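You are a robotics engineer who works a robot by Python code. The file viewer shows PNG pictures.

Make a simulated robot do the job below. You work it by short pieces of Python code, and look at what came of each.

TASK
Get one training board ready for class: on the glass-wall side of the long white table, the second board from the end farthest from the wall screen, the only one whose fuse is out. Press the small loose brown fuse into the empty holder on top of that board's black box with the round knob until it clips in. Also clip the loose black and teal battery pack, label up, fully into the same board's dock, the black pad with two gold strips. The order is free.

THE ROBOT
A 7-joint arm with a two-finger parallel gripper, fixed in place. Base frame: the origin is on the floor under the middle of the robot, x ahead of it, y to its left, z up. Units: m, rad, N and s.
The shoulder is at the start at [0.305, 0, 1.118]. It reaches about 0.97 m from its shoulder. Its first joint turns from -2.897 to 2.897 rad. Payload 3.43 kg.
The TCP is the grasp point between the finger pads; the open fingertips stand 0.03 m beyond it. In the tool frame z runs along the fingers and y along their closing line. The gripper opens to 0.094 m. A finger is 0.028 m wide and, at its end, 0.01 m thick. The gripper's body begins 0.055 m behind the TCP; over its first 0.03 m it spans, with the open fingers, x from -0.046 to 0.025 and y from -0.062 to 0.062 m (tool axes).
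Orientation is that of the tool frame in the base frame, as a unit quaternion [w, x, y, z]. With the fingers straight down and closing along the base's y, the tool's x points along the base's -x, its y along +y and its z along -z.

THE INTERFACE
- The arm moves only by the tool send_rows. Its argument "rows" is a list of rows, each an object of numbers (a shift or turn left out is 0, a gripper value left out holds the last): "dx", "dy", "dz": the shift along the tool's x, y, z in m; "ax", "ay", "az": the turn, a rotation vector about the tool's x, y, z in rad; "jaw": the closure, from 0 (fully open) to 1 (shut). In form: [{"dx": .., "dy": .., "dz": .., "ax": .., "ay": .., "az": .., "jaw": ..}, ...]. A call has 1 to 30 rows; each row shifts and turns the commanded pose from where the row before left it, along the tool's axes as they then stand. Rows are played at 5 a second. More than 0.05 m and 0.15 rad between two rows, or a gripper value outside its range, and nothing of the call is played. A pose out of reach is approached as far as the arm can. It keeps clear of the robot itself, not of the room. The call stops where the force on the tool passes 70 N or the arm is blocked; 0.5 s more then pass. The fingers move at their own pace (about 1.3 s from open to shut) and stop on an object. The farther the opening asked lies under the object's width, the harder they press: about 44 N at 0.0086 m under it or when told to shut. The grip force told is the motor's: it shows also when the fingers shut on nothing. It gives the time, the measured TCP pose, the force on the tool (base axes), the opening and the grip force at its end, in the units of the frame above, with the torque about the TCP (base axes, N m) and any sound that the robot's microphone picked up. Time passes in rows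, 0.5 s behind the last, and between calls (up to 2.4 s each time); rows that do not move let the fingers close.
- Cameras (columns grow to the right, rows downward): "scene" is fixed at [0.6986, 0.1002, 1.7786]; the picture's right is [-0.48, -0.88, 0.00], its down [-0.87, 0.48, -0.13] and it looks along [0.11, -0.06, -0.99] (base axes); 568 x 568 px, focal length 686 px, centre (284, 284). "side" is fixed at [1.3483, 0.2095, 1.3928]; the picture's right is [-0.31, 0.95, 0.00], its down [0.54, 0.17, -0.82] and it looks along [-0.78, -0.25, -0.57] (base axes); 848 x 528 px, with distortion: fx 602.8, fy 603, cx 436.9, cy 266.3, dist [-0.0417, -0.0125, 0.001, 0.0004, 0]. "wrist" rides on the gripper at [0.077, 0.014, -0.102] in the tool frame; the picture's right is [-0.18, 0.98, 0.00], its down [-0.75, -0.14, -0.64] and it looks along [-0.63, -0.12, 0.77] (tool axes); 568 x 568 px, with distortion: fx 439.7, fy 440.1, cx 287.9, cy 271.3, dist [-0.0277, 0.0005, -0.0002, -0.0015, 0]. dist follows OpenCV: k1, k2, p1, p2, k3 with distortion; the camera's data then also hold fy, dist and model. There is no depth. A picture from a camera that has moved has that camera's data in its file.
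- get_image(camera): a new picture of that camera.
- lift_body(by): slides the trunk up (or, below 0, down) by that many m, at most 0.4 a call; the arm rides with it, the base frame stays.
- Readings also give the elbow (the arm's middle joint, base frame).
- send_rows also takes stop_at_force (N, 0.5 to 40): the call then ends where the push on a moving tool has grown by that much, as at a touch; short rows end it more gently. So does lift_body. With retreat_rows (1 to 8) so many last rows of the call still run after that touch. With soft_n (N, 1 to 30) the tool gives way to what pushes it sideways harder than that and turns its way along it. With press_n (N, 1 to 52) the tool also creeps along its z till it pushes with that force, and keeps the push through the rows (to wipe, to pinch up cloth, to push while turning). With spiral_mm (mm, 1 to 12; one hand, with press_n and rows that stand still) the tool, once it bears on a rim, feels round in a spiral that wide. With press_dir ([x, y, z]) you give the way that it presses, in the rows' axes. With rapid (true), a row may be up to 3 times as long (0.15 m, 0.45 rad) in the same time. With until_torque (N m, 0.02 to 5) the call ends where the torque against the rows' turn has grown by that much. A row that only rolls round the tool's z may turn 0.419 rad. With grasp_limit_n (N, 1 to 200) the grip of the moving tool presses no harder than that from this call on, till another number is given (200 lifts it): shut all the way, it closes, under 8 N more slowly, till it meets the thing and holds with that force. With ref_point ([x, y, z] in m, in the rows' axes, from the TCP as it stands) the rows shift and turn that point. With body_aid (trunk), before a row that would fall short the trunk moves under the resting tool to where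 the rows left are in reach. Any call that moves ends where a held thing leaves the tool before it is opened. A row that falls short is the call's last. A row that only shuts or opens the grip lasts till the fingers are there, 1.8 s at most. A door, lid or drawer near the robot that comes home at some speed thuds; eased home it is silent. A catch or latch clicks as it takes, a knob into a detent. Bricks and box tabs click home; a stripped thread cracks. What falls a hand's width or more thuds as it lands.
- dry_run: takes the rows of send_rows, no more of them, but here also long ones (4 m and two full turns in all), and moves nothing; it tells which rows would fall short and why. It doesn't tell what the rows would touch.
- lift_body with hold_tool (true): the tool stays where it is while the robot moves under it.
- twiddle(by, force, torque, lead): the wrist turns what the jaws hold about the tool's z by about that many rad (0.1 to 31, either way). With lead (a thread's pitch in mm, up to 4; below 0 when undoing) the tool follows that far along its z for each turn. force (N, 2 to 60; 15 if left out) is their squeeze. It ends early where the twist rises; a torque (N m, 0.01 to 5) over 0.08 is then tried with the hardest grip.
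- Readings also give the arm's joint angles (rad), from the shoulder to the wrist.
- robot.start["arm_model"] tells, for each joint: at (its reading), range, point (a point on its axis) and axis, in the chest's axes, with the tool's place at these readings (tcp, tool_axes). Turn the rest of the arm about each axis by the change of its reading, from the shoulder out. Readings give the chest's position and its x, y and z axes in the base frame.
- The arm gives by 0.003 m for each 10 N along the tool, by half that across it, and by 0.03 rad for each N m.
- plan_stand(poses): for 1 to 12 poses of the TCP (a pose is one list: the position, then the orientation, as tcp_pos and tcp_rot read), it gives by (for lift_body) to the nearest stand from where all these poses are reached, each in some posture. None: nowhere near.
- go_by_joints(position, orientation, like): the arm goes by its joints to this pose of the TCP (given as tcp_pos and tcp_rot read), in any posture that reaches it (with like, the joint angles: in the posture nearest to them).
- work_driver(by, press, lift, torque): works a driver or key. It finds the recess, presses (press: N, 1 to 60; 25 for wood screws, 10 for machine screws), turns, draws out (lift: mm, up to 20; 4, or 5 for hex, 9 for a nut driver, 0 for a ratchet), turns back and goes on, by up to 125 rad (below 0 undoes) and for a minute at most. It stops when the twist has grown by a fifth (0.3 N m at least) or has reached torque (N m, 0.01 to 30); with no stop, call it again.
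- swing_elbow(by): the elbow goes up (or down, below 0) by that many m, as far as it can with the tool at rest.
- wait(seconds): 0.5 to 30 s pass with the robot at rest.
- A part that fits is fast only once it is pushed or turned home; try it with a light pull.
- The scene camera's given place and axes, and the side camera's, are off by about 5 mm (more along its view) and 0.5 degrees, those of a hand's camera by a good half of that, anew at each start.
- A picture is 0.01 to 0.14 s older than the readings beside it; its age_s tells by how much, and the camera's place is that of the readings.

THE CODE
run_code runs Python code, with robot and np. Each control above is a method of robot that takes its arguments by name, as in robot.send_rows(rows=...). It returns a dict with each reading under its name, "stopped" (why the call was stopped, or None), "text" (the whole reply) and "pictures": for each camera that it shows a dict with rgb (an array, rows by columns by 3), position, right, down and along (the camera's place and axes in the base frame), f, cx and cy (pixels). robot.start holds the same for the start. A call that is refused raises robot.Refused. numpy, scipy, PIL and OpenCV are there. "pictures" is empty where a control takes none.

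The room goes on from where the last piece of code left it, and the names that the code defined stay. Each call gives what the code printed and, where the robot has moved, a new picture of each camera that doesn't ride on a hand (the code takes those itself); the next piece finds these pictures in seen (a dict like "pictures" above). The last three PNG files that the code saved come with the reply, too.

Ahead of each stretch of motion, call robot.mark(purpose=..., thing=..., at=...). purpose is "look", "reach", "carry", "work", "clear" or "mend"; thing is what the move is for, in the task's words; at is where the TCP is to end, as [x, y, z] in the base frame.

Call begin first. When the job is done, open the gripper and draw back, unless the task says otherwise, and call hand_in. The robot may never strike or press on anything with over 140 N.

Request:
begin()

```text
The code runs in /workdir/runs/start0.
time: 0.0
tcp_pos: [0.4618, -0.3517, 1.1058]
tcp_rot: [-0.001, 0.001, 1.0, 0.0]
contact_force: [1.0, -0.2, -0.5]
moment: [-0.01, 0.01, 0.04]
grip_width: 0.0942
gripper_force: 0.1
joint angles: [0.08, 1.916, 1.229, 2.155, 1.096, 1.648, 0.827]
elbow: [0.6756, -0.0659, 1.2683]
trunk travel left (down, up): [-0.233, 0.257]
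chest position: [0.3075, -0.0013, 1.1175]
chest axes: [[1.0, -0.0004, -0.0015], [0.0004, 1.0, 0.0003], [0.0015, -0.0003, 1.0]]
at 0 s; pictures: scene, side
```

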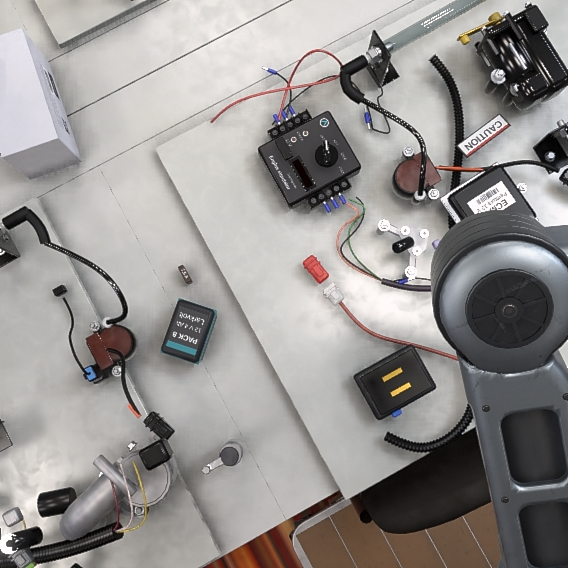

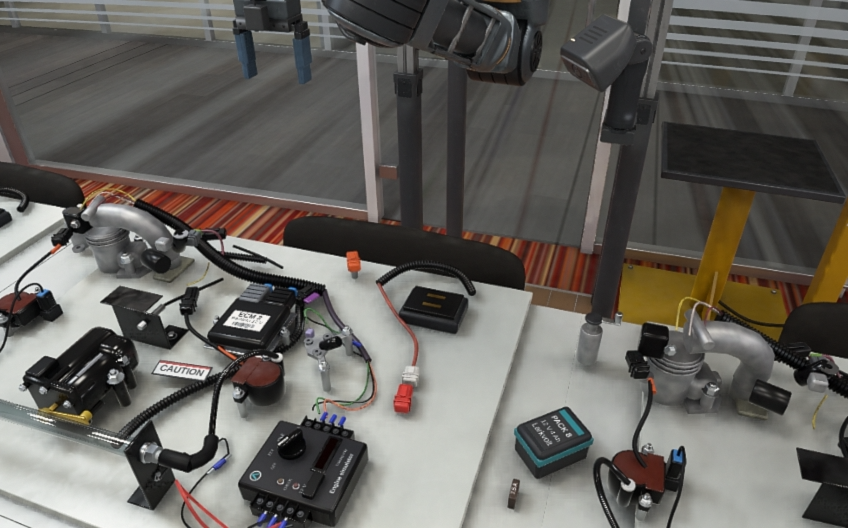

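```python
import numpy as np, cv2, json
from PIL import Image
s=robot.start
print(s.keys())
for k,v in s.items():
    if k!='pictures': print(k,':',v)
for c,p in s['pictures'].items():
    print(c,{k:v for k,v in p.items() if k!='rgb'})
def crop(p,box,scale,name):
    im=Image.fromarray(p['rgb'] if isinstance(p,dict) else p).crop(box)
    im=im.resize((int(im.width*scale),int(im.height*scale)),Image.BICUBIC); im.save(name)
sc=s['pictures']['scene']; sd=s['pictures']['side']
crop(sc,(140,80,460,440),3,'a.png')
crop(sd,(220,380,620,528),3.5,'b.png')
w=robot.get_image(camera='wrist')
print(w.keys(), w['text'])
wp=w['pictures']['wrist']; print({k:v for k,v in wp.items() if k!='rgb'})
Image.fromarray(wp['rgb']).save('c.png')
```

```text
dict_keys(['stopped', 'text', 'time', 'tcp_pos', 'tcp_rot', 'contact_force', 'moment', 'grip_width', 'gripper_force', 'joint angles', 'elbow', 'trunk travel left (down, up)', 'chest position', 'chest axes', 'pictures', 'arm_model'])
stopped : None
text : time: 0.0
tcp_pos: [0.4618, -0.3517, 1.1058]
tcp_rot: [-0.001, 0.001, 1.0, 0.0]
contact_force: [1.0, -0.2, -0.5]
moment: [-0.01, 0.01, 0.04]
grip_width: 0.0942
gripper_force: 0.1
joint angles: [0.08, 1.916, 1.229, 2.155, 1.096, 1.648, 0.827]
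elbow: [0.6756, -0.0659, 1.2683]
trunk travel left (down, up): [-0.233, 0.257]
chest position: [0.3075, -0.0013, 1.1175]
chest axes: [[1.0, -0.0004, -0.0015], [0.0004, 1.0, 0.0003], [0.0015, -0.0003, 1.0]]
time : 0.0
tcp_pos : [0.4618, -0.3517, 1.1058]
tcp_rot : [-0.001, 0.001, 1.0, 0.0]
contact_force : [1.0, -0.2, -0.5]
moment : [-0.01, 0.01, 0.04]
grip_width : 0.0942
gripper_force : 0.1
joint angles : [0.08, 1.916, 1.229, 2.155, 1.096, 1.648, 0.827]
elbow : [0.6756, -0.0659, 1.2683]
trunk travel left (down, up) : [-0.233, 0.257]
chest position : [0.3075, -0.0013, 1.1175]
chest axes : [[1.0, -0.0004, -0.0015], [0.0004, 1.0, 0.0003], [0.0015, -0.0003, 1.0]]
arm_model : {'at': [0.08063, 1.91602, 1.22819, 2.15618, 1.09537, 1.64777, 0.82641], 'range': [[-2.86234, 2.86234], [-1.46608, 2.16421], [-2.56563, 2.56563], [0.03491, 2.56563], [-2.86234, 2.86234], [-2.00713, 2.00713], [-3.00197, 3.00197]], 'point': [[-0.0018, 0.0004, 0.1013], [-0.0016, 0.0003, 0.0013], [0.1117, -0.0088, 0.0424], [0.3686, -0.0664, 0.1505], [0.3177, -0.1727, 0.177], [0.1535, -0.3508, 0.1954], [0.1537, -0.3508, 0.1254]], 'axis': [[0.0015, -0.0003, -1.0], [-0.0805, -0.9968, 0.0002], [0.9375, -0.0757, 0.3397], [0.2919, -0.3607, -0.8858], [-0.676, -0.733, 0.0757], [0.7352, -0.6779, 0.0015], [0.0019, -0.0002, -1.0]], 'slides': [False, False, False, False, False, False, False], 'tcp': [0.1539, -0.3508, -0.0096], 'tool_axes': [[-1.0, 0.0005, -0.0019], [0.0005, 1.0, -0.0002], [0.0019, -0.0002, -1.0]]}
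scene {'position': array([0.6986, 0.1002, 1.7786]), 'right': array([-0.4817, -0.8764,  0.    ]), 'down': array([-0.8694,  0.4778, -0.1259]), 'along': array([ 0.1104, -0.0607, -0.992 ]), 'f': 685.6, 'cx': 284.0, 'cy': 284.0, 'age_s': 0.041}
wrist {'position': array([ 0.3868, -0.3355,  1.2073]), 'right': array([1.851e-01, 9.827e-01, 4.000e-04]), 'down': array([ 0.7549, -0.1425,  0.6402]), 'along': array([ 0.6291, -0.1182, -0.7683]), 'f': 439.7, 'cx': 287.9, 'cy': 271.3, 'fy': 440.1, 'dist': array([-0.0277,  0.0005, -0.0002, -0.0015,  0.    ]), 'model': 'radial', 'age_s': 0.031}
side {'position': array([1.3483, 0.2095, 1.3928]), 'right': array([-0.3056,  0.9521,  0.    ]), 'down': array([ 0.5422,  0.174 , -0.8221]), 'along': array([-0.7827, -0.2513, -0.5694]), 'f': 602.8, 'cx': 436.9, 'cy': 266.3, 'fy': 603.0, 'dist': array([-0.0417, -0.0125,  0.001 ,  0.0004,  0.    ]), 'model': 'radial', 'age_s': 0.048}
dict_keys(['stopped', 'text', 'taken', 'pictures']) taken
{'position': array([ 0.3868, -0.3355,  1.2073]), 'right': array([1.851e-01, 9.827e-01, 4.000e-04]), 'down': array([ 0.7549, -0.1425,  0.6402]), 'along': array([ 0.6291, -0.1182, -0.7683]), 'f': 439.7, 'cx': 287.9, 'cy': 271.3, 'fy': 440.1, 'dist': array([-0.0277,  0.0005, -0.0002, -0.0015,  0.    ]), 'model': 'radial', 'age_s': 0.031}
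at 0 s; pictures: a.png, b.png, c.png
```

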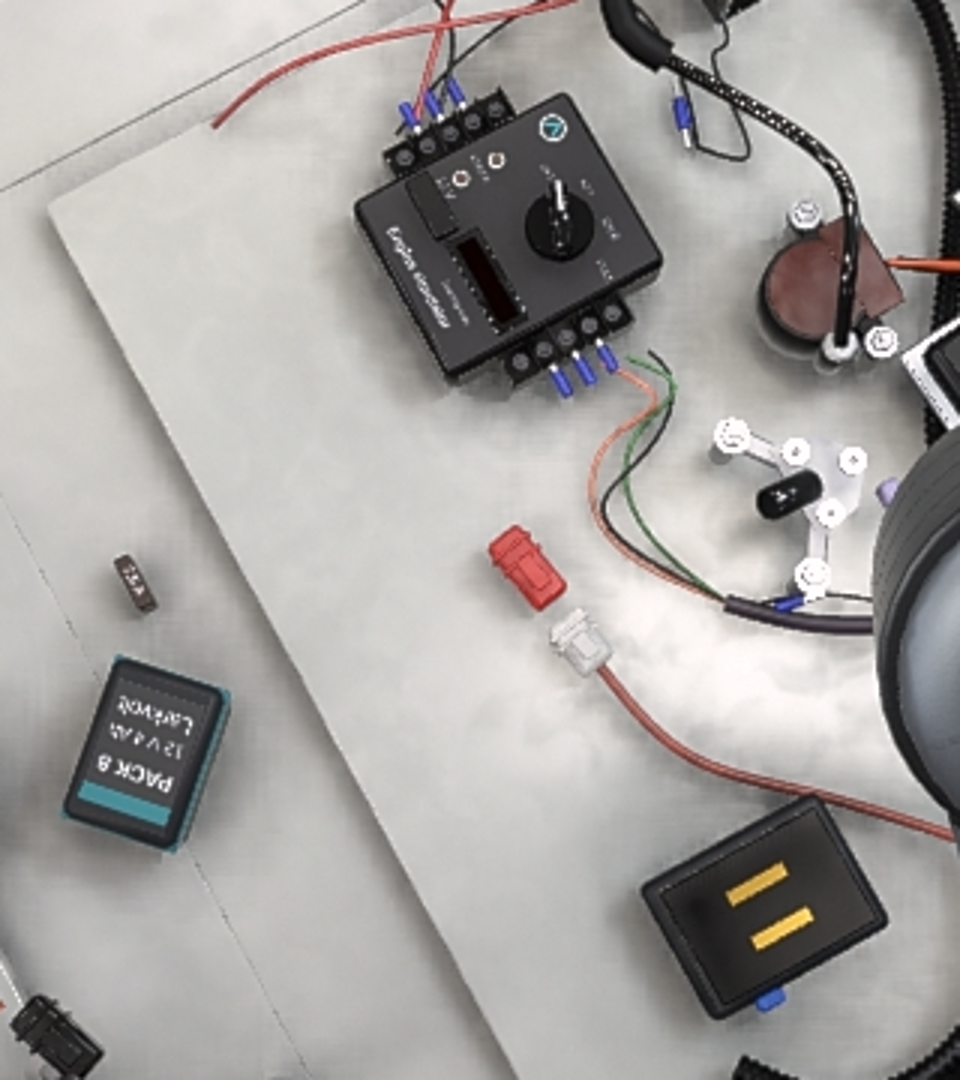

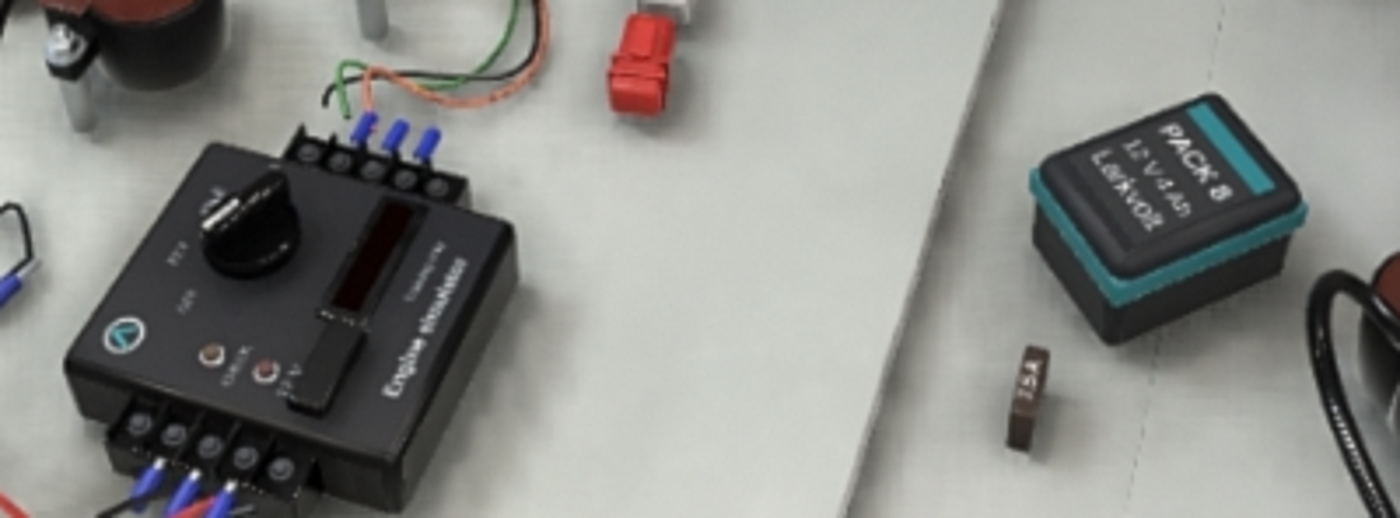

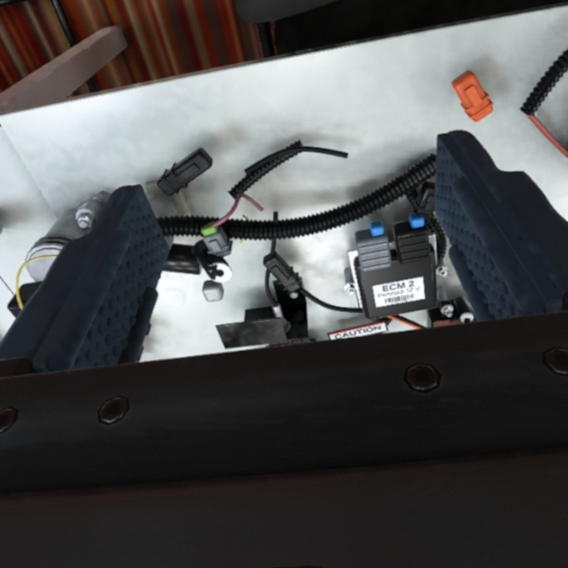

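```python
from scipy.spatial.transform import Rotation as Rot
from PIL import ImageDraw
def avg(cam,n=8):
    ps=[robot.get_image(camera=cam)['pictures'][cam] for _ in range(n)]
    p=dict(ps[-1]); p['rgb']=np.mean([q['rgb'].astype(float) for q in ps],0).round().astype(np.uint8); return p
def KD(p):
    return np.array([[p['f'],0,p['cx']],[0,p.get('fy',p['f']),p['cy']],[0,0,1.]]), np.array(p.get('dist',np.zeros(5)),float)
def Rc(p): return np.array([p['right'],p['down'],p['along']],float)
def ray(p,uv):
    K,D=KD(p); x=cv2.undistortPoints(np.array([[uv]],float),K,D)[0,0]
    d=Rc(p).T@np.array([x[0],x[1],1]); return np.array(p['position'],float),d/np.linalg.norm(d)
def proj(p,X):
    K,D=KD(p); X=np.atleast_2d(np.array(X,float)); Xc=(X-p['position'])@Rc(p).T
    return cv2.projectPoints(Xc,np.zeros(3),np.zeros(3),K,D)[0][:,0]
def onz(p,uv,z):
    o,d=ray(p,uv); return o+d*(z-o[2])/d[2]
def tri(*obs):
    A=np.zeros((3,3));b=np.zeros(3);R=[]
    for p,uv in obs:
        o,d=ray(p,uv);M=np.eye(3)-np.outer(d,d);A+=M;b+=M@o;R.append((M,o))
    X=np.linalg.solve(A,b); return X,[round(float(np.linalg.norm(M@(X-o))),4) for M,o in R]
def zoom(p,box,scale,name=None,gamma=1.0,grid=10,pts=None):
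    a=(255*(p['rgb']/255.)**gamma).astype(np.uint8)
    im=Image.fromarray(a).crop(box); im=im.resize((int(im.width*scale),int(im.height*scale)),Image.BICUBIC)
    d=ImageDraw.Draw(im)
    if grid:
        for u in range(-(-box[0]//grid)*grid,box[2],grid):
            x=(u-box[0]+.5)*scale; d.line([x,0,x,8],fill=(255,255,0)); d.text((x+2,8),str(u),fill=(255,0,0))
            for v in range(-(-box[1]//grid)*grid,box[3],grid):
                y=(v-box[1]+.5)*scale; d.ellipse([x-1,y-1,x+1,y+1],fill=(0,255,0))
        for v in range(-(-box[1]//grid)*grid,box[3],grid):
            y=(v-box[1]+.5)*scale; d.line([0,y,8,y],fill=(255,255,0)); d.text((10,y-5),str(v),fill=(255,0,0))
    if pts is not None:
        for u,v in pts:
            x=(u-box[0]+.5)*scale;y=(v-box[1]+.5)*scale; d.line([x-5,y,x+5,y],fill=(255,0,255)); d.line([x,y-5,x,y+5],fill=(255,0,255))
    if name: im.save(name)
    return im
def join(ims,name):
    W=sum(i.width for i in ims);H=max(i.height for i in ims);o=Image.new('RGB',(W,H));x=0
    for i in ims:o.paste(i,(x,0));x+=i.width
    o.save(name)
np.set_printoptions(precision=4,suppress=True)
sc=avg('scene');sd=avg('side')
join([zoom(sc,(150,255,230,370),8),zoom(sd,(500,400,600,515),8)],'a.png')
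join([zoom(sc,(250,100,370,220),7,gamma=.6),zoom(sd,(232,408,375,528),7,gamma=.6)],'b.png')
join([zoom(sc,(345,335,445,430),8,gamma=.6),zoom(sd,(390,275,480,345),9,gamma=.6)],'c.png')
```

```text
at 0 s; pictures: a.png, b.png, c.png
```

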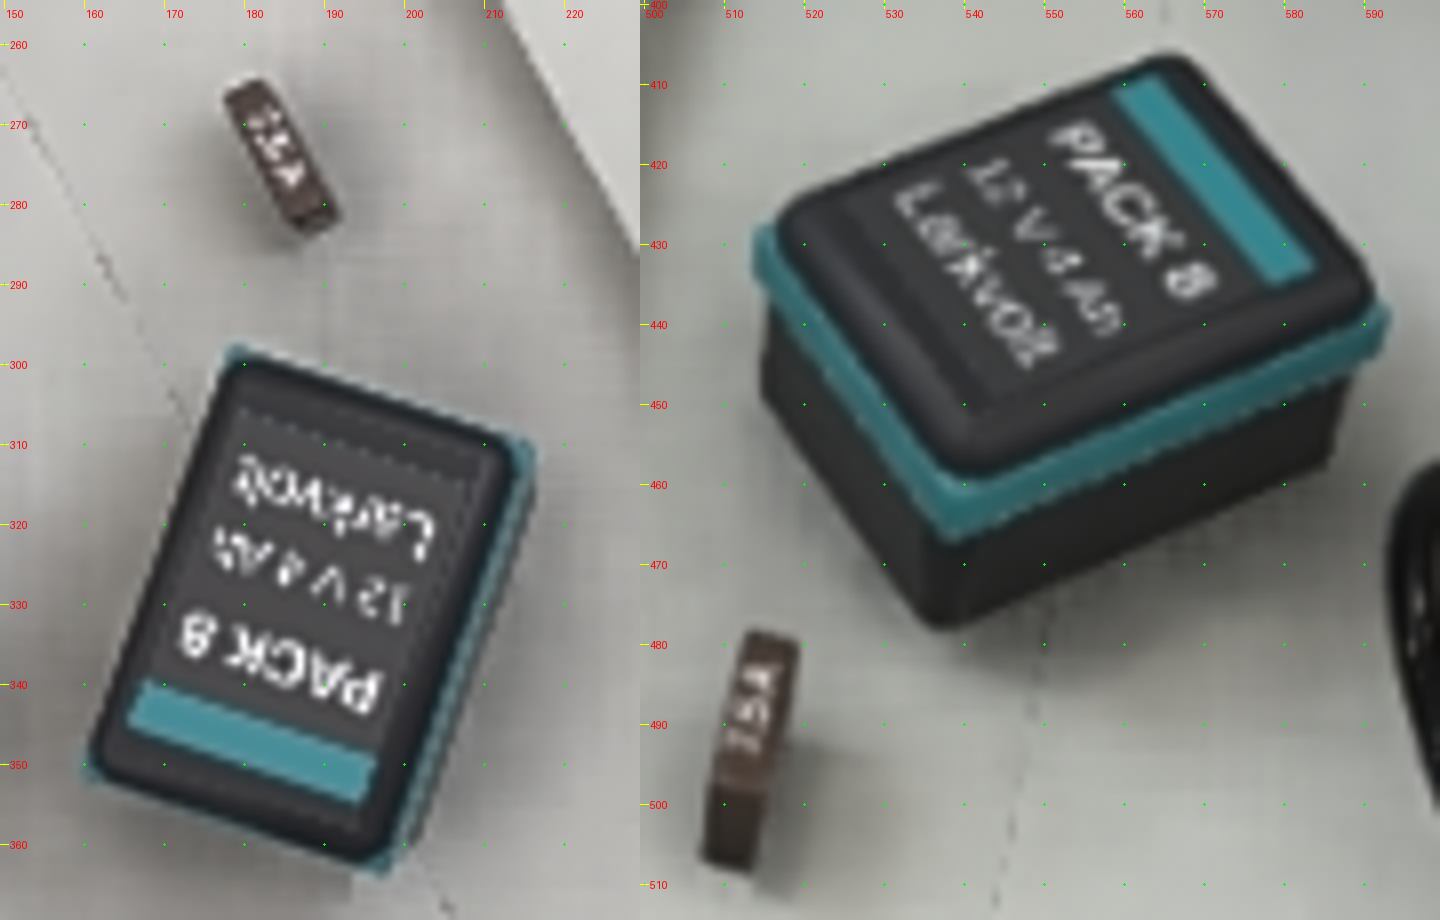

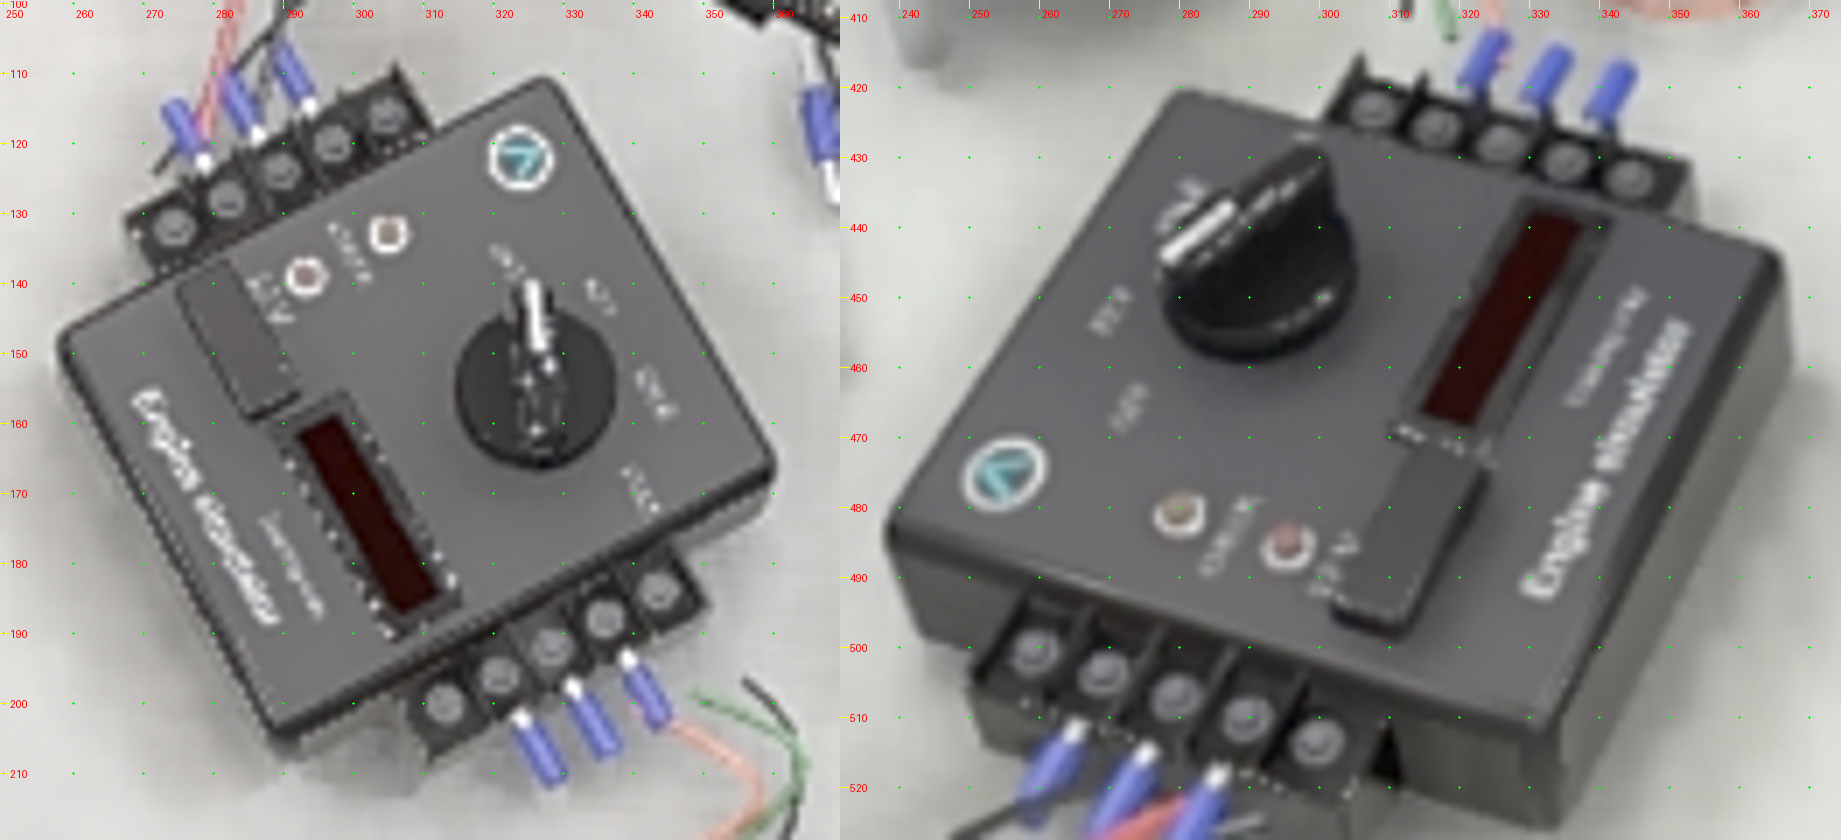

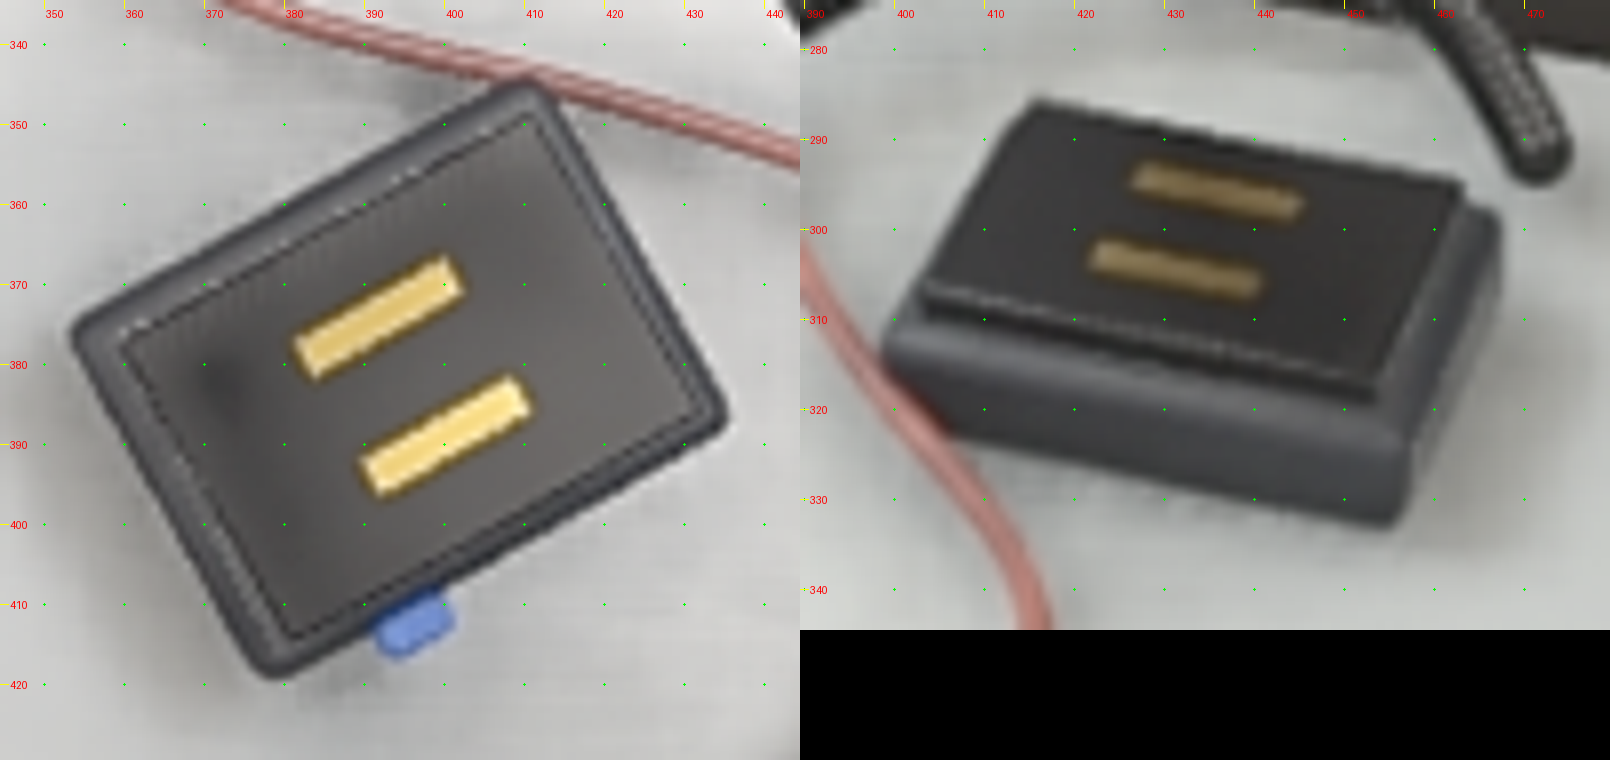

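```python
F={'logo':((323.8,122.1),(255.1,475.3)),'led1':((305,132.8),(279.9,480.6)),'led2':((293.1,138.9),(295.3,485.4)),
'scrA1':((274.3,132),(299.6,513.3)),'scrA5':((304.7,115.7),(259.3,500.3)),'scrB1':((313,200),(344.4,432.8)),'scrB5':((343.7,183.6),(307.9,422.7)),
'gold1':((391.8,374.1),(431.2,304.4)),'gold2':((400.2,388.9),(435.9,295.8)),
'tealbar':((180.9,347.2),(571,421.8)),'fusetop':((183.9,273.6),(513.7,488.5)),
'h1':((274.3,140.7),(311.3,496.8)),'h2':((282,136.5),(301.5,493.8)),'h3':((292.2,155.3),(313.5,471)),'h4':((284.9,159),(323,474)),
'd1':((359.3,376.5),(453.6,316.9)),'d2':((411.3,348.3),(402.7,306.4)),'d3':((431.5,386),(415.4,285.6)),'d4':((380.7,414.8),(463.3,294.6)),
'b1':((178.3,297.5),(538.7,462)),'b2':((216,309.7),(513.5,428)),'b4':((159.4,351.4),(593.4,438))}
P0={}
for k,(a,b) in F.items():
    X,e=tri((sc,a),(sd,b));P0[k]=X;print(k,X,e)
for z in (0.74,0.75,0.76):
    print(z,onz(sd,(537.5,478.3),z),onz(sd,(510.3,508),z))
```

```text
logo [ 0.9949 -0.1305  0.7872] [0.0005, 0.0005]
led1 [ 0.9933 -0.0975  0.7894] [0.0002, 0.0002]
led2 [ 0.9936 -0.0772  0.7895] [0.0003, 0.0003]
scrA1 [ 1.0194 -0.0592  0.7804] [0.0003, 0.0003]
scrA5 [ 1.0194 -0.1115  0.7808] [0.0006, 0.0006]
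scrB1 [ 0.8992 -0.0592  0.7812] [0.0003, 0.0003]
scrB5 [ 0.899  -0.1114  0.7813] [0.0004, 0.0004]
gold1 [ 0.6203 -0.0336  0.7861] [0.0003, 0.0003]
gold2 [ 0.5963 -0.0335  0.7862] [0.0001, 0.0001]
tealbar [0.7998 0.2141 0.789 ] [0.0004, 0.0004]
fusetop [0.8982 0.1622 0.7592] [0.0002, 0.0002]
h1 [ 1.0035 -0.0507  0.7934] [0.0002, 0.0002]
h2 [ 1.0035 -0.0636  0.7933] [0.0006, 0.0006]
h3 [ 0.9713 -0.0638  0.7932] [0.0004, 0.0004]
h4 [ 0.9715 -0.0515  0.7931] [0.0002, 0.0002]
d1 [0.6397 0.0094 0.7862] [0.0002, 0.0002]
d2 [ 0.6387 -0.0764  0.7855] [0.0001, 0.0001]
d3 [ 0.5782 -0.0755  0.7847] [0.0005, 0.0005]
d4 [0.578  0.0086 0.7852] [0.0005, 0.0005]
b1 [0.8668 0.1849 0.7797] [0.0005, 0.0005]
b2 [0.8244 0.1447 0.78  ] [0.0003, 0.0003]
b4 [0.8103 0.2451 0.7807] [0.0002, 0.0002]
0.74 [0.8607 0.1867 0.74  ] [0.9126 0.1628 0.74  ]
0.75 [0.8682 0.1871 0.75  ] [0.9193 0.1635 0.75  ]
0.76 [0.8757 0.1874 0.76  ] [0.9259 0.1643 0.76  ]
at 0 s; pictures: none, as the robot has not moved
```

```python
def q2R(q): return Rot.from_quat([q[1],q[2],q[3],q[0]])
def R2q(R): x,y,z,w=R.as_quat(); return [w,x,y,z]
R0=Rot.from_matrix(np.diag([-1.,1,-1]))
def down(yaw_deg): return Rot.from_euler('z',yaw_deg,degrees=True)*R0
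last=dict(robot.start)
def pose(r=None):
    r=r or last; return np.array(r['tcp_pos'],float),q2R(r['tcp_rot'])
def torows(ps,Rs,jaws=None,start=None):
    p,R=start or pose(); rows=[]
    for i,(q,S) in enumerate(zip(ps,Rs)):
        d=R.inv().apply(np.array(q)-p); a=(R.inv()*S).as_rotvec()
        r=dict(zip(['dx','dy','dz','ax','ay','az'],map(float,[*d,*a])))
        if jaws is not None and jaws[i] is not None: r['jaw']=float(jaws[i])
        rows.append(r); p,R=np.array(q,float),S
    return rows
from math import comb
def curve(ctrl,R1,vmax=0.04,wmax=0.12,jaw=None,jaw_at=0.,rot_span=(0,1),nmin=3,start=None):
    p,R=start or pose(); C=np.array([p]+[np.array(c,float) for c in ctrl]); m=len(C)-1
    t=np.linspace(0,1,400); B=sum(comb(m,k)*(t**k*(1-t)**(m-k))[:,None]*C[k] for k in range(m+1))
    L=np.r_[0,np.cumsum(np.linalg.norm(np.diff(B,axis=0),axis=1))]; rv=(R.inv()*R1).as_rotvec()
    for n in range(nmin,31):
        u=np.arange(1,n+1)/n; s=0.25*u+0.75*(3*u**2-2*u**3)
        ps=np.array([np.interp(s*L[-1],L,B[:,k]) for k in range(3)]).T
        w=np.clip((s-rot_span[0])/(rot_span[1]-rot_span[0]),0,1)
        if np.diff(np.r_[0,s]).max()*L[-1]<=vmax and np.diff(np.r_[0,w]).max()*np.linalg.norm(rv)<=wmax: break
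    Rs=[R*Rot.from_rotvec(rv*k) for k in w]
    js=[jaw if (jaw is not None and k>=jaw_at) else None for k in s]
    return torows(ps,Rs,js,start=(p,R)),ps
log=[]
def send(rows,**k):
    global last
    r=robot.send_rows(rows=rows,**k); last=r; log.append({a:b for a,b in r.items() if a!='pictures'}); print(r['text']); return r
bat=np.array([0.8173,0.1949]); dock=np.array([0.6085,-0.0335]); fuse=np.array([0.8982,0.1622]); hold=np.array([0.9875,-0.0574])
wp=[([*bat,0.875],down(-46.8)),([*bat,0.787],down(-46.8)),([*bat,0.88],down(-46.8)),([*dock,0.88],down(-90)),([*dock,0.825],down(-90)),([*dock,0.9],down(-90)),([*fuse,0.86],down(0)),([*fuse,0.777],down(0)),([*fuse,0.87],down(0)),([*hold,0.87],down(0)),([*hold,0.82],down(0))]
print(robot.dry_run(rows=torows([w[0] for w in wp],[w[1] for w in wp]))['text'])
rows,ps=curve([[0.70,0.02,1.08],[*bat,1.0],[*bat,0.875]],down(-46.8),vmax=0.046)
print(len(rows)); print(ps); print(robot.dry_run(rows=rows)['text'])
```

```text
would fall short: row 1, 2, 3, 4, 5, 6, 7, 8, 9, 10 (row 1: the arm would meet the robot's body; short by 0.385 m and 0.454 rad; another posture of the arm reaches the last pose; with body_aid the robot looks for a place from which the rows are in reach)
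22
[[ 0.4681 -0.3419  1.1051]
 [ 0.4777 -0.3269  1.104 ]
 [ 0.4904 -0.3072  1.1024]
 [ 0.5057 -0.2833  1.1002]
 [ 0.5234 -0.2558  1.0975]
 [ 0.5431 -0.2252  1.0941]
 [ 0.5644 -0.1921  1.0898]
 [ 0.5871 -0.157   1.0847]
 [ 0.6107 -0.1204  1.0785]
 [ 0.635  -0.083   1.0711]
 [ 0.6595 -0.0452  1.0624]
 [ 0.6839 -0.0078  1.0522]
 [ 0.7078  0.0287  1.0403]
 [ 0.7306  0.0637  1.0264]
 [ 0.752   0.0963  1.0105]
 [ 0.7714  0.1256  0.9923]
 [ 0.788   0.1508  0.9717]
 [ 0.8011  0.1706  0.9491]
 [ 0.8101  0.1841  0.9258]
 [ 0.815   0.1915  0.9042]
 [ 0.817   0.1944  0.8866]
 [ 0.8173  0.1949  0.875 ]]
would fall short: row 9, 10, 11, 12, 13, 14, 15, 16, 17, 18, 19 (row 9: the arm would meet the robot's body; short by 0.021 m and 0.017 rad; another posture of the arm reaches the last pose; with body_aid the robot looks for a place from which the rows are in reach)
at 0 s; pictures: scene, side
```

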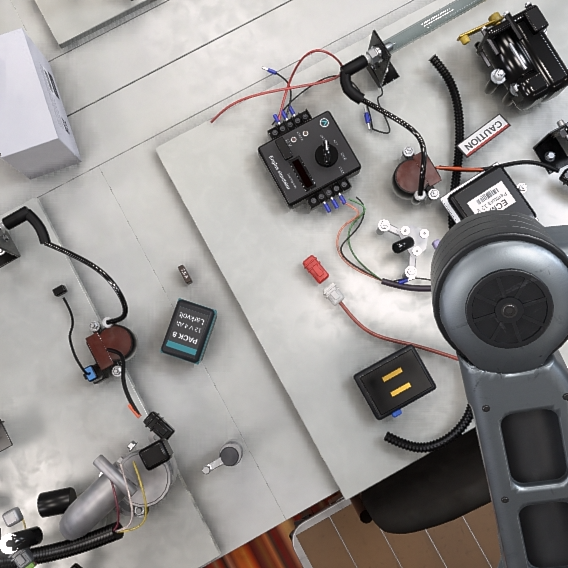

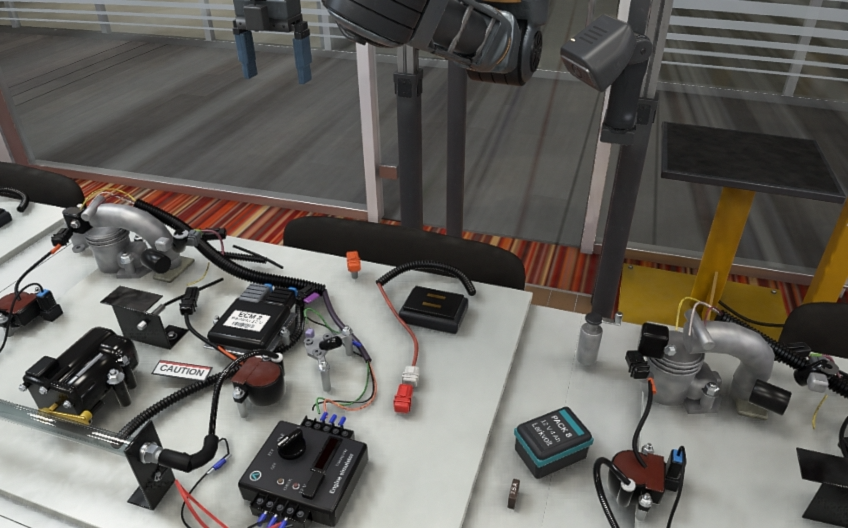

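```python
for ctrl in ([[0.80,-0.25,1.08],[*bat,1.0],[*bat,0.875]],[[0.75,-0.30,1.02],[*bat,0.98],[*bat,0.875]],[[0.85,-0.25,1.05],[*bat,1.0],[*bat,0.875]],[[0.70,-0.15,1.0],[*bat,0.98],[*bat,0.875]]):
    rows,ps=curve(ctrl,down(-46.8),vmax=0.046)
    print(ctrl,len(rows),robot.dry_run(rows=rows)['text'])
pre=[([0.68,-0.2,1.05],down(-15)),([0.8,0.1,0.98],down(-35))]
w2=pre+wp
d=robot.dry_run(rows=torows([w[0] for w in w2],[w[1] for w in w2]));print(d)
print(robot.plan_stand(poses=[[*map(float,w[0]),*map(float,R2q(w[1]))] for w in wp]))
```

```text
[[0.8, -0.25, 1.08], [np.float64(0.8173), np.float64(0.1949), 1.0], [np.float64(0.8173), np.float64(0.1949), 0.875]] 23 would fall short: row 11, 12, 13, 14, 15, 16, 17, 18, 19, 20, 21 (row 11: the arm would meet the robot's body; short by 0.008 m and 0.017 rad; another posture of the arm reaches the last pose; with body_aid the robot looks for a place from which the rows are in reach)
[[0.75, -0.3, 1.02], [np.float64(0.8173), np.float64(0.1949), 0.98], [np.float64(0.8173), np.float64(0.1949), 0.875]] 23 would fall short: row 12, 13, 14, 15, 16, 17, 18, 19, 20, 21 (row 12: the arm would meet the robot's body; short by 0.015 m and 0.017 rad; another posture of the arm reaches the last pose; with body_aid the robot looks for a place from which the rows are in reach)
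[[0.85, -0.25, 1.05], [np.float64(0.8173), np.float64(0.1949), 1.0], [np.float64(0.8173), np.float64(0.1949), 0.875]] 24 would fall short: row 13, 14, 15, 16, 17, 18, 19, 20, 21, 22 (row 13: the arm would meet the robot's body; short by 0.044 m and 0.052 rad; another posture of the arm reaches the last pose; with body_aid the robot looks for a place from which the rows are in reach)
[[0.7, -0.15, 1.0], [np.float64(0.8173), np.float64(0.1949), 0.98], [np.float64(0.8173), np.float64(0.1949), 0.875]] 22 would fall short: row 11, 12, 13, 14, 15, 16, 17, 18, 19, 20, 21 (row 11: the arm would meet the robot's body; short by 0.045 m and 0.052 rad; another posture of the arm reaches the last pose; with body_aid the robot looks for a place from which the rows are in reach)
{'stopped': None, 'text': "would fall short: row 2, 3, 4, 5, 6, 7, 8, 9, 10, 11, 12 (row 2: the arm would meet the robot's body; short by 0.26 m and 0.262 rad; another posture of the arm reaches the last pose; with body_aid the robot looks for a place from which the rows are in reach)", 'would fall short': "row 2, 3, 4, 5, 6, 7, 8, 9, 10, 11, 12 (row 2: the arm would meet the robot's body; short by 0.26 m and 0.262 rad; another posture of the arm reaches the last pose; with body_aid the robot looks for a place from which the rows are in reach)", 'pictures': {}}
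{'stopped': None, 'text': 'by: 0.0', 'by': 0.0, 'pictures': {}}
at 0 s; pictures: scene, side
```

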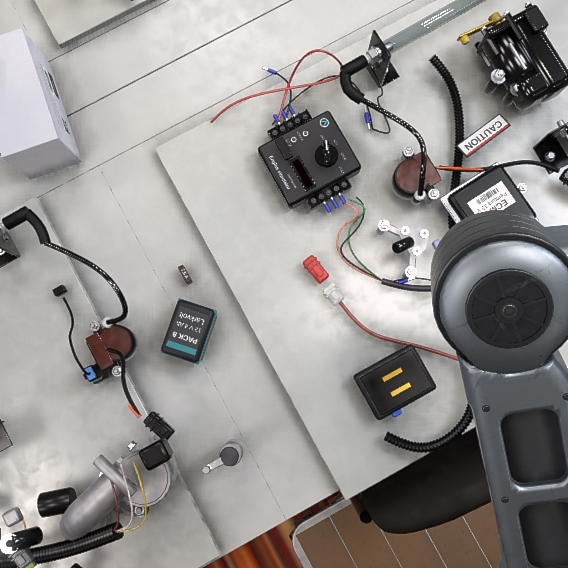

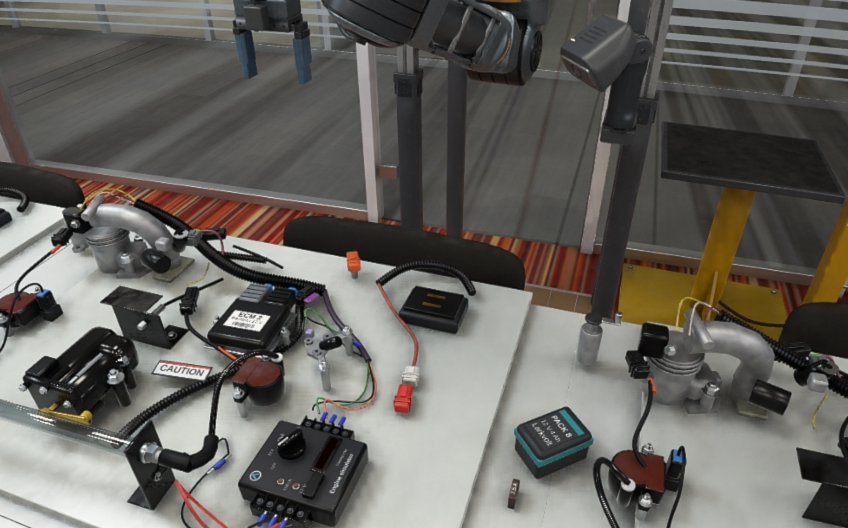

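```python
from scipy.optimize import least_squares
am=robot.start['arm_model']; AT=np.array(am['at']);PT=np.array(am['point']);AX=np.array(am['axis']);RG=np.array(am['range'])
chest=np.array(robot.start['chest position'])
def fk(q,dz=0):
    R=np.eye(3);t=np.zeros(3);pts=[]
    for i in range(7):
        pts.append(R@PT[i]+t)
        Ri=Rot.from_rotvec(AX[i]/np.linalg.norm(AX[i])*(q[i]-AT[i])).as_matrix()
        t=t+R@(PT[i]-Ri@PT[i]);R=R@Ri
    c=chest+[0,0,dz]
    return R@np.array(am['tcp'])+t+c,Rot.from_matrix(R@np.array(am['tool_axes']).T),np.array(pts)+c
def ik(p,R,q3,dz=0,q0=None):
    def f(x):
        q=np.insert(x,2,q3);a,b,_=fk(q,dz);return np.r_[a-p,0.3*(b*R.inv()).as_rotvec()]
    x0=np.array([0,1.8,1.6,0.3*np.sign(q3),0.6,0]) if q0 is None else np.delete(q0,2)
    best=None
    for x5,x6 in ((1.1,1.2),(2.5,0.9),(-0.5,-0.9),(0.5,-0.9),(-2,1)):
        x=x0.copy();x[3]=x5;x[4]=x6
        r=least_squares(f,x)
        q=np.insert((r.x+np.pi)%(2*np.pi)-np.pi,2,q3)
        if r.cost<1e-8: yield q
print(fk(AT))
for name,p,R in (('bat1.0',[*bat,1.0],down(-46.8)),('bat',[*bat,.787],down(-46.8)),('dock',[*dock,.83],down(-90)),('hold',[*hold,.83],down(0))):
    print(name)
    for q3 in (1.2,0.6,0,-0.6,-0.9,-1.2):
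        S=[]
        for q in ik(np.array(p),R,q3):
            if not any(np.allclose(q,k,atol=1e-2) for k in S): S.append(q)
        for q in S: print('  ',q.round(2),'ok' if ((q>RG[:,0])&(q<RG[:,1])).all() else 'LIM',fk(q)[2][3].round(2))
```

```text
(array([ 0.4614, -0.3521,  1.1079]), Rotation.from_matrix(array([[-1.    ,  0.0005,  0.0019],
                            [ 0.0005,  1.    , -0.0002],
                            [-0.0019, -0.0002, -1.    ]])), array([[ 0.3057, -0.0009,  1.2188],
       [ 0.3059, -0.001 ,  1.1188],
       [ 0.4192, -0.0101,  1.1599],
       [ 0.6761, -0.0677,  1.268 ],
       [ 0.6252, -0.174 ,  1.2945],
       [ 0.461 , -0.3521,  1.3129],
       [ 0.4612, -0.3521,  1.2429]]))
bat1.0
   [-1.11  1.42  1.2   1.73  1.67  1.96 -2.9 ] ok [0.52 0.34 1.07]
   [-1.11  1.42  1.2   1.73 -1.47 -1.96  0.25] ok [0.52 0.34 1.07]
   [-2.76 -2.14  1.2   1.73  2.12 -1.18  1.94] LIM [ 0.64 -0.1   1.32]
   [-0.79  1.04  0.6   1.73 -0.89 -2.47  0.5 ] LIM [0.58 0.24 0.94]
   [-0.79  1.04  0.6   1.73  2.25  2.47 -2.64] LIM [0.58 0.24 0.94]
   [-0.37  0.92  0.    1.73  0.   -2.65  1.18] LIM [0.63 0.12 0.91]
   [-0.37  0.92  0.    1.73 -3.14  2.65 -1.96] LIM [0.63 0.12 0.91]
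   [ 0.06  1.04 -0.6   1.73 -2.25  2.47 -1.28] LIM [0.67 0.   0.94]
   [ 0.06  1.03 -0.6   1.73  0.89 -2.47  1.86] LIM [0.67 0.   0.94]
   [ 0.24  1.19 -0.9   1.73 -1.94  2.25 -1.1 ] LIM [ 0.69 -0.06  0.99]
   [ 0.24  1.19 -0.9   1.73  1.21 -2.25  2.04] LIM [ 0.69 -0.06  0.99]
   [ 0.38  1.42 -1.2   1.73 -1.67  1.96 -1.02] ok [ 0.69 -0.12  1.07]
   [ 0.38  1.42 -1.2   1.73  1.47 -1.96  2.12] ok [ 0.69 -0.12  1.07]
bat
   [-1.11  0.91  1.2   1.7  -0.91 -1.94  0.49] ok [0.48 0.28 0.88]
   [-1.11  0.91  1.2   1.7   2.23  1.94 -2.66] ok [0.48 0.28 0.88]
   [-2.76 -1.61  1.2   1.7  -1.57  1.2  -1.02] LIM [ 0.69 -0.12  1.12]
   [-0.79  0.63  0.6   1.7  -0.42 -2.19  0.85] LIM [0.51 0.17 0.81]
   [-3.08 -2.01  0.6   1.7   2.15 -0.65  1.93] LIM [ 0.68 -0.    1.26]
   [-0.37  0.55  0.    1.7   0.   -2.25  1.18] LIM [0.54 0.09 0.8 ]
   [-0.37  0.55  0.    1.7  -3.14  2.25 -1.96] LIM [0.54 0.09 0.8 ]
   [ 0.06  0.63 -0.6   1.7  -2.72  2.19 -1.62] LIM [0.57 0.01 0.81]
   [-0.7   1.84 -0.6  -1.29  0.85 -0.81  0.67] LIM [0.58 0.26 1.26]
   [ 0.06  0.63 -0.6   1.7   0.42 -2.19  1.52] LIM [0.57 0.01 0.81]
   [ 0.24  0.74 -0.9   1.7  -2.48  2.1  -1.44] LIM [ 0.59 -0.04  0.84]
   [ 2.17 -1.85 -0.9   1.7  -1.83 -0.89  0.28] LIM [0.55 0.31 1.21]
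   [ 0.24  0.74 -0.9   1.7   0.66 -2.1   1.7 ] LIM [ 0.59 -0.04  0.84]
   [ 0.38  0.92 -1.2   1.7  -2.23  1.94 -1.26] ok [ 0.62 -0.09  0.88]
   [ 0.38  0.91 -1.2   1.7   0.92 -1.94  1.88] ok [ 0.62 -0.09  0.88]
dock
   [-0.94  0.43  1.2   2.5   2.4   2.53 -2.44] LIM [0.44 0.12 0.76]
   [-0.94  0.43  1.2   2.5  -0.74 -2.53  0.7 ] LIM [0.44 0.12 0.76]
   [-0.45  0.22  0.6   2.5  -0.28 -2.67  1.18] LIM [0.42 0.03 0.73]
   [-2.48 -2.29  0.6   2.5   1.33 -0.45 -3.11] LIM [ 0.57 -0.18  1.36]
   [-0.45  0.22  0.6   2.5   2.86  2.67 -1.96] LIM [0.42 0.03 0.73]
   [ 0.11  0.19  0.    2.5   0.   -2.69  1.46] LIM [ 0.42 -0.01  0.73]
   [ 0.11  0.19  0.    2.5  -3.14  2.69 -1.68] LIM [ 0.42 -0.01  0.73]
   [ 0.66  0.22 -0.6   2.5   0.28 -2.67  1.75] LIM [ 0.41 -0.06  0.73]
   [-0.38  2.09 -0.6  -2.09  1.41 -0.52  0.23] LIM [0.61 0.14 1.35]
   [ 0.92  0.28 -0.9   2.5  -2.67  2.64 -1.2 ] LIM [ 0.41 -0.09  0.74]
   [-0.6   1.91 -0.9  -2.09  1.58 -0.83  0.19] LIM [0.6  0.23 1.28]
   [-2.33 -0.54 -0.9  -2.09  0.6   2.35 -1.11] LIM [ 0.41 -0.16  0.76]
   [ 2.43 -2.09 -0.9   2.5  -1.37 -0.77 -0.12] LIM [0.6  0.21 1.3 ]
   [ 1.16  0.43 -1.2   2.5  -2.4   2.53 -0.92] LIM [ 0.41 -0.15  0.76]
   [ 2.2  -1.7  -1.2   2.5  -1.35 -1.25 -0.  ] LIM [0.57 0.3  1.16]
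hold
   [-0.4   1.23  1.2   1.1   2.05  1.73  2.54] ok [0.67 0.11 1.  ]
   [-0.4   1.23  1.2   1.1  -1.09 -1.73 -0.6 ] ok [0.67 0.11 1.  ]
   [-2.58 -1.63  1.2   1.1   1.8  -1.27  0.49] LIM [ 0.67 -0.19  1.13]
   [-0.2   1.    0.6   1.1   2.6   1.96  2.77] ok [0.66 0.05 0.93]
   [-0.2   1.    0.6   1.1  -0.54 -1.96 -0.37] ok [0.66 0.05 0.93]
   [ 0.08  0.93  0.    1.1   0.   -2.03 -0.08] LIM [ 0.65 -0.03  0.91]
   [ 0.37  1.   -0.6   1.1  -2.6   1.96 -2.93] ok [ 0.65 -0.11  0.93]
   [ 0.37  1.   -0.6   1.1   0.54 -1.96  0.21] ok [ 0.65 -0.11  0.93]
   [ 0.48  1.1  -0.9   1.1   0.82 -1.86  0.33] ok [ 0.65 -0.15  0.96]
   [ 0.48  1.1  -0.9   1.1  -2.33  1.86 -2.81] ok [ 0.65 -0.15  0.96]
   [ 0.56  1.23 -1.2   1.1   1.1  -1.73  0.43] ok [ 0.65 -0.18  1.  ]
   [ 0.56  1.23 -1.2   1.1  -2.05  1.72 -2.71] ok [ 0.65 -0.18  1.  ]
at 0 s; pictures: none, as the robot has not moved
```

```python
zoom(sd,(200,0,720,340),3,'a.png',gamma=.6,grid=50)
for name,p,R in (('bat.9',[*bat,.9],down(-46.8)),('bat',[*bat,.787],down(-46.8)),('dock',[*dock,.83],down(-90)),('fuse',[*fuse,.78],down(0)),('hold',[*hold,.83],down(0))):
  for dz in (0,0.15,0.25):
    print(name,dz)
    for q3 in (1.6,2.1,2.5):
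        for q in ik(np.array(p),R,q3,dz,q0=np.array([-0.8,1.7,q3,1.6,1,1,0])):
            if q[5]>0 and q[3]>0 and q[1]>0:
                print('  ',q.round(2),'ok' if ((q>RG[:,0])&(q<RG[:,1])).all() else 'LIM',fk(q,dz)[2][3].round(2));break
rows,ps=curve([[0.70,0.02,1.08],[*bat,1.0],[*bat,0.875]],down(-46.8),vmax=0.046)
rest=[wp[i] for i in (1,2,3,4,5,6,7,9)]
print(robot.dry_run(rows=rows+torows([w[0] for w in rest],[w[1] for w in rest],start=(np.array(wp[0][0]),wp[0][1])))['text'])
```

```text
bat.9 0
   [-1.18  1.56  1.6   1.75  1.58  1.54 -2.9 ] ok [0.5  0.36 1.11]
   [-1.04  2.03  2.1   1.75  1.15  1.02 -2.79] ok [0.52 0.3  1.28]
   [-0.81  2.24  2.5   1.75  0.75  0.76 -2.54] LIM [0.55 0.23 1.35]
bat.9 0.15
   [-1.18  1.19  1.6   1.66  1.96  1.58 -2.81] ok [0.48 0.33 1.12]
   [-1.04  1.66  2.1   1.66  1.52  1.04 -2.9 ] ok [0.54 0.33 1.28]
   [-0.82  1.91  2.5   1.66  1.13  0.67 -2.78] ok [0.59 0.27 1.37]
bat.9 0.25
   [-1.17  0.99  1.6   1.51  2.15  1.51 -2.69] ok [0.47 0.29 1.15]
   [-1.03  1.42  2.1   1.51  1.71  1.04 -2.88] ok [0.54 0.32 1.29]
   [-0.81  1.68  2.5   1.51  1.32  0.66 -2.85] ok [0.6  0.28 1.38]
bat 0
   [-1.18  1.27  1.6   1.7   1.87  1.58 -2.84] ok [0.49 0.34 1.  ]
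   [-1.04  1.75  2.1   1.7   1.44  1.03 -2.89] ok [0.54 0.33 1.17]
   [-0.82  2.    2.5   1.7   1.04  0.68 -2.73] ok [0.58 0.26 1.26]
bat 0.15
   [-1.16  0.97  1.6   1.48  2.17  1.5  -2.68] ok [0.47 0.29 1.04]
   [-1.03  1.39  2.1   1.48  1.72  1.04 -2.87] ok [0.54 0.32 1.18]
   [-0.81  1.65  2.5   1.48  1.33  0.66 -2.85] ok [0.6  0.28 1.27]
bat 0.25
   [-1.09  0.84  1.6   1.24  2.26  1.33 -2.57] ok [0.48 0.25 1.1 ]
   [-0.98  1.19  2.1   1.24  1.81  0.97 -2.77] ok [0.54 0.28 1.2 ]
   [-0.78  1.41  2.5   1.24  1.39  0.64 -2.78] ok [0.6  0.26 1.27]
dock 0
   [-1.09  0.98  1.6   2.5   1.97  2.02 -2.9 ] LIM [0.5  0.28 0.89]
   [-0.83  1.93  2.1   2.5   1.77  0.97  3.07] LIM [0.59 0.26 1.24]
   [-0.48  2.27  2.5   2.5   1.8   0.49  2.92] LIM [0.61 0.13 1.35]
dock 0.15
   [-1.12  1.13  2.1   2.3   2.24  1.52 -2.89] ok [0.49 0.3  1.08]
   [-0.6   1.72  2.5   2.3   2.19  0.81  2.84] ok [0.65 0.21 1.3 ]
dock 0.25
   [-0.71  1.41  2.5   2.09  2.3   0.92  2.99] ok [0.62 0.24 1.27]
fuse 0
   [-0.95  1.32  1.6   1.42  1.82  1.51  2.66] ok [0.57 0.29 1.02]
   [-0.84  1.69  2.1   1.42  1.35  1.07  2.66] ok [0.6  0.28 1.15]
   [-0.65  1.9   2.5   1.42  0.92  0.8   2.82] ok [0.63 0.22 1.22]
fuse 0.15
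   [-0.88  1.07  1.6   1.17  2.03  1.36  2.79] ok [0.56 0.25 1.08]
   [-0.79  1.38  2.1   1.17  1.55  1.01  2.71] ok [0.61 0.25 1.17]
   [-0.62  1.57  2.5   1.17  1.1   0.74  2.8 ] ok [0.65 0.21 1.24]
fuse 0.25
   [-0.75  0.97  1.6   0.85  2.03  1.17  2.93] ok [0.58 0.2  1.14]
   [-0.68  1.18  2.1   0.85  1.54  0.93  2.87] ok [0.61 0.2  1.2 ]
   [-0.55  1.32  2.5   0.85  1.06  0.73  2.94] ok [0.64 0.18 1.24]
hold 0
   [-0.44  1.45  1.6   1.1   1.67  1.49  2.47] ok [0.68 0.13 1.07]
   [-0.36  1.71  2.1   1.1   1.18  1.18  2.52] ok [0.69 0.11 1.16]
   [-0.22  1.87  2.5   1.1   0.75  0.99  2.67] ok [0.7  0.06 1.21]
hold 0.15
   [-0.35  1.22  1.6   0.87  1.82  1.33  2.59] ok [0.67 0.09 1.13]
   [-0.29  1.43  2.1   0.87  1.32  1.08  2.59] ok [0.7  0.08 1.19]
   [-0.17  1.56  2.5   0.87  0.86  0.91  2.69] ok [0.71 0.04 1.23]
hold 0.25
   [-0.12  1.11  1.6   0.38  1.73  1.14  2.84] ok [0.67 0.   1.19]
   [-0.09  1.2   2.1   0.38  1.21  1.04  2.85] ok [ 0.68 -0.    1.21]
   [-0.04  1.26  2.5   0.38  0.77  0.97  2.9 ] ok [ 0.68 -0.01  1.22]
would fall short: row 9, 10, 11, 12, 13, 14, 15, 16, 17, 18, 19, 20, 21, 22, 23, 24, 25, 26, 27, 28, 29, 30 (row 9: the arm would meet the robot's body; short by 0.021 m and 0.017 rad; another posture of the arm reaches the last pose; with body_aid the robot looks for a place from which the rows are in reach)
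at 0 s; pictures: scene, side, a.png
```

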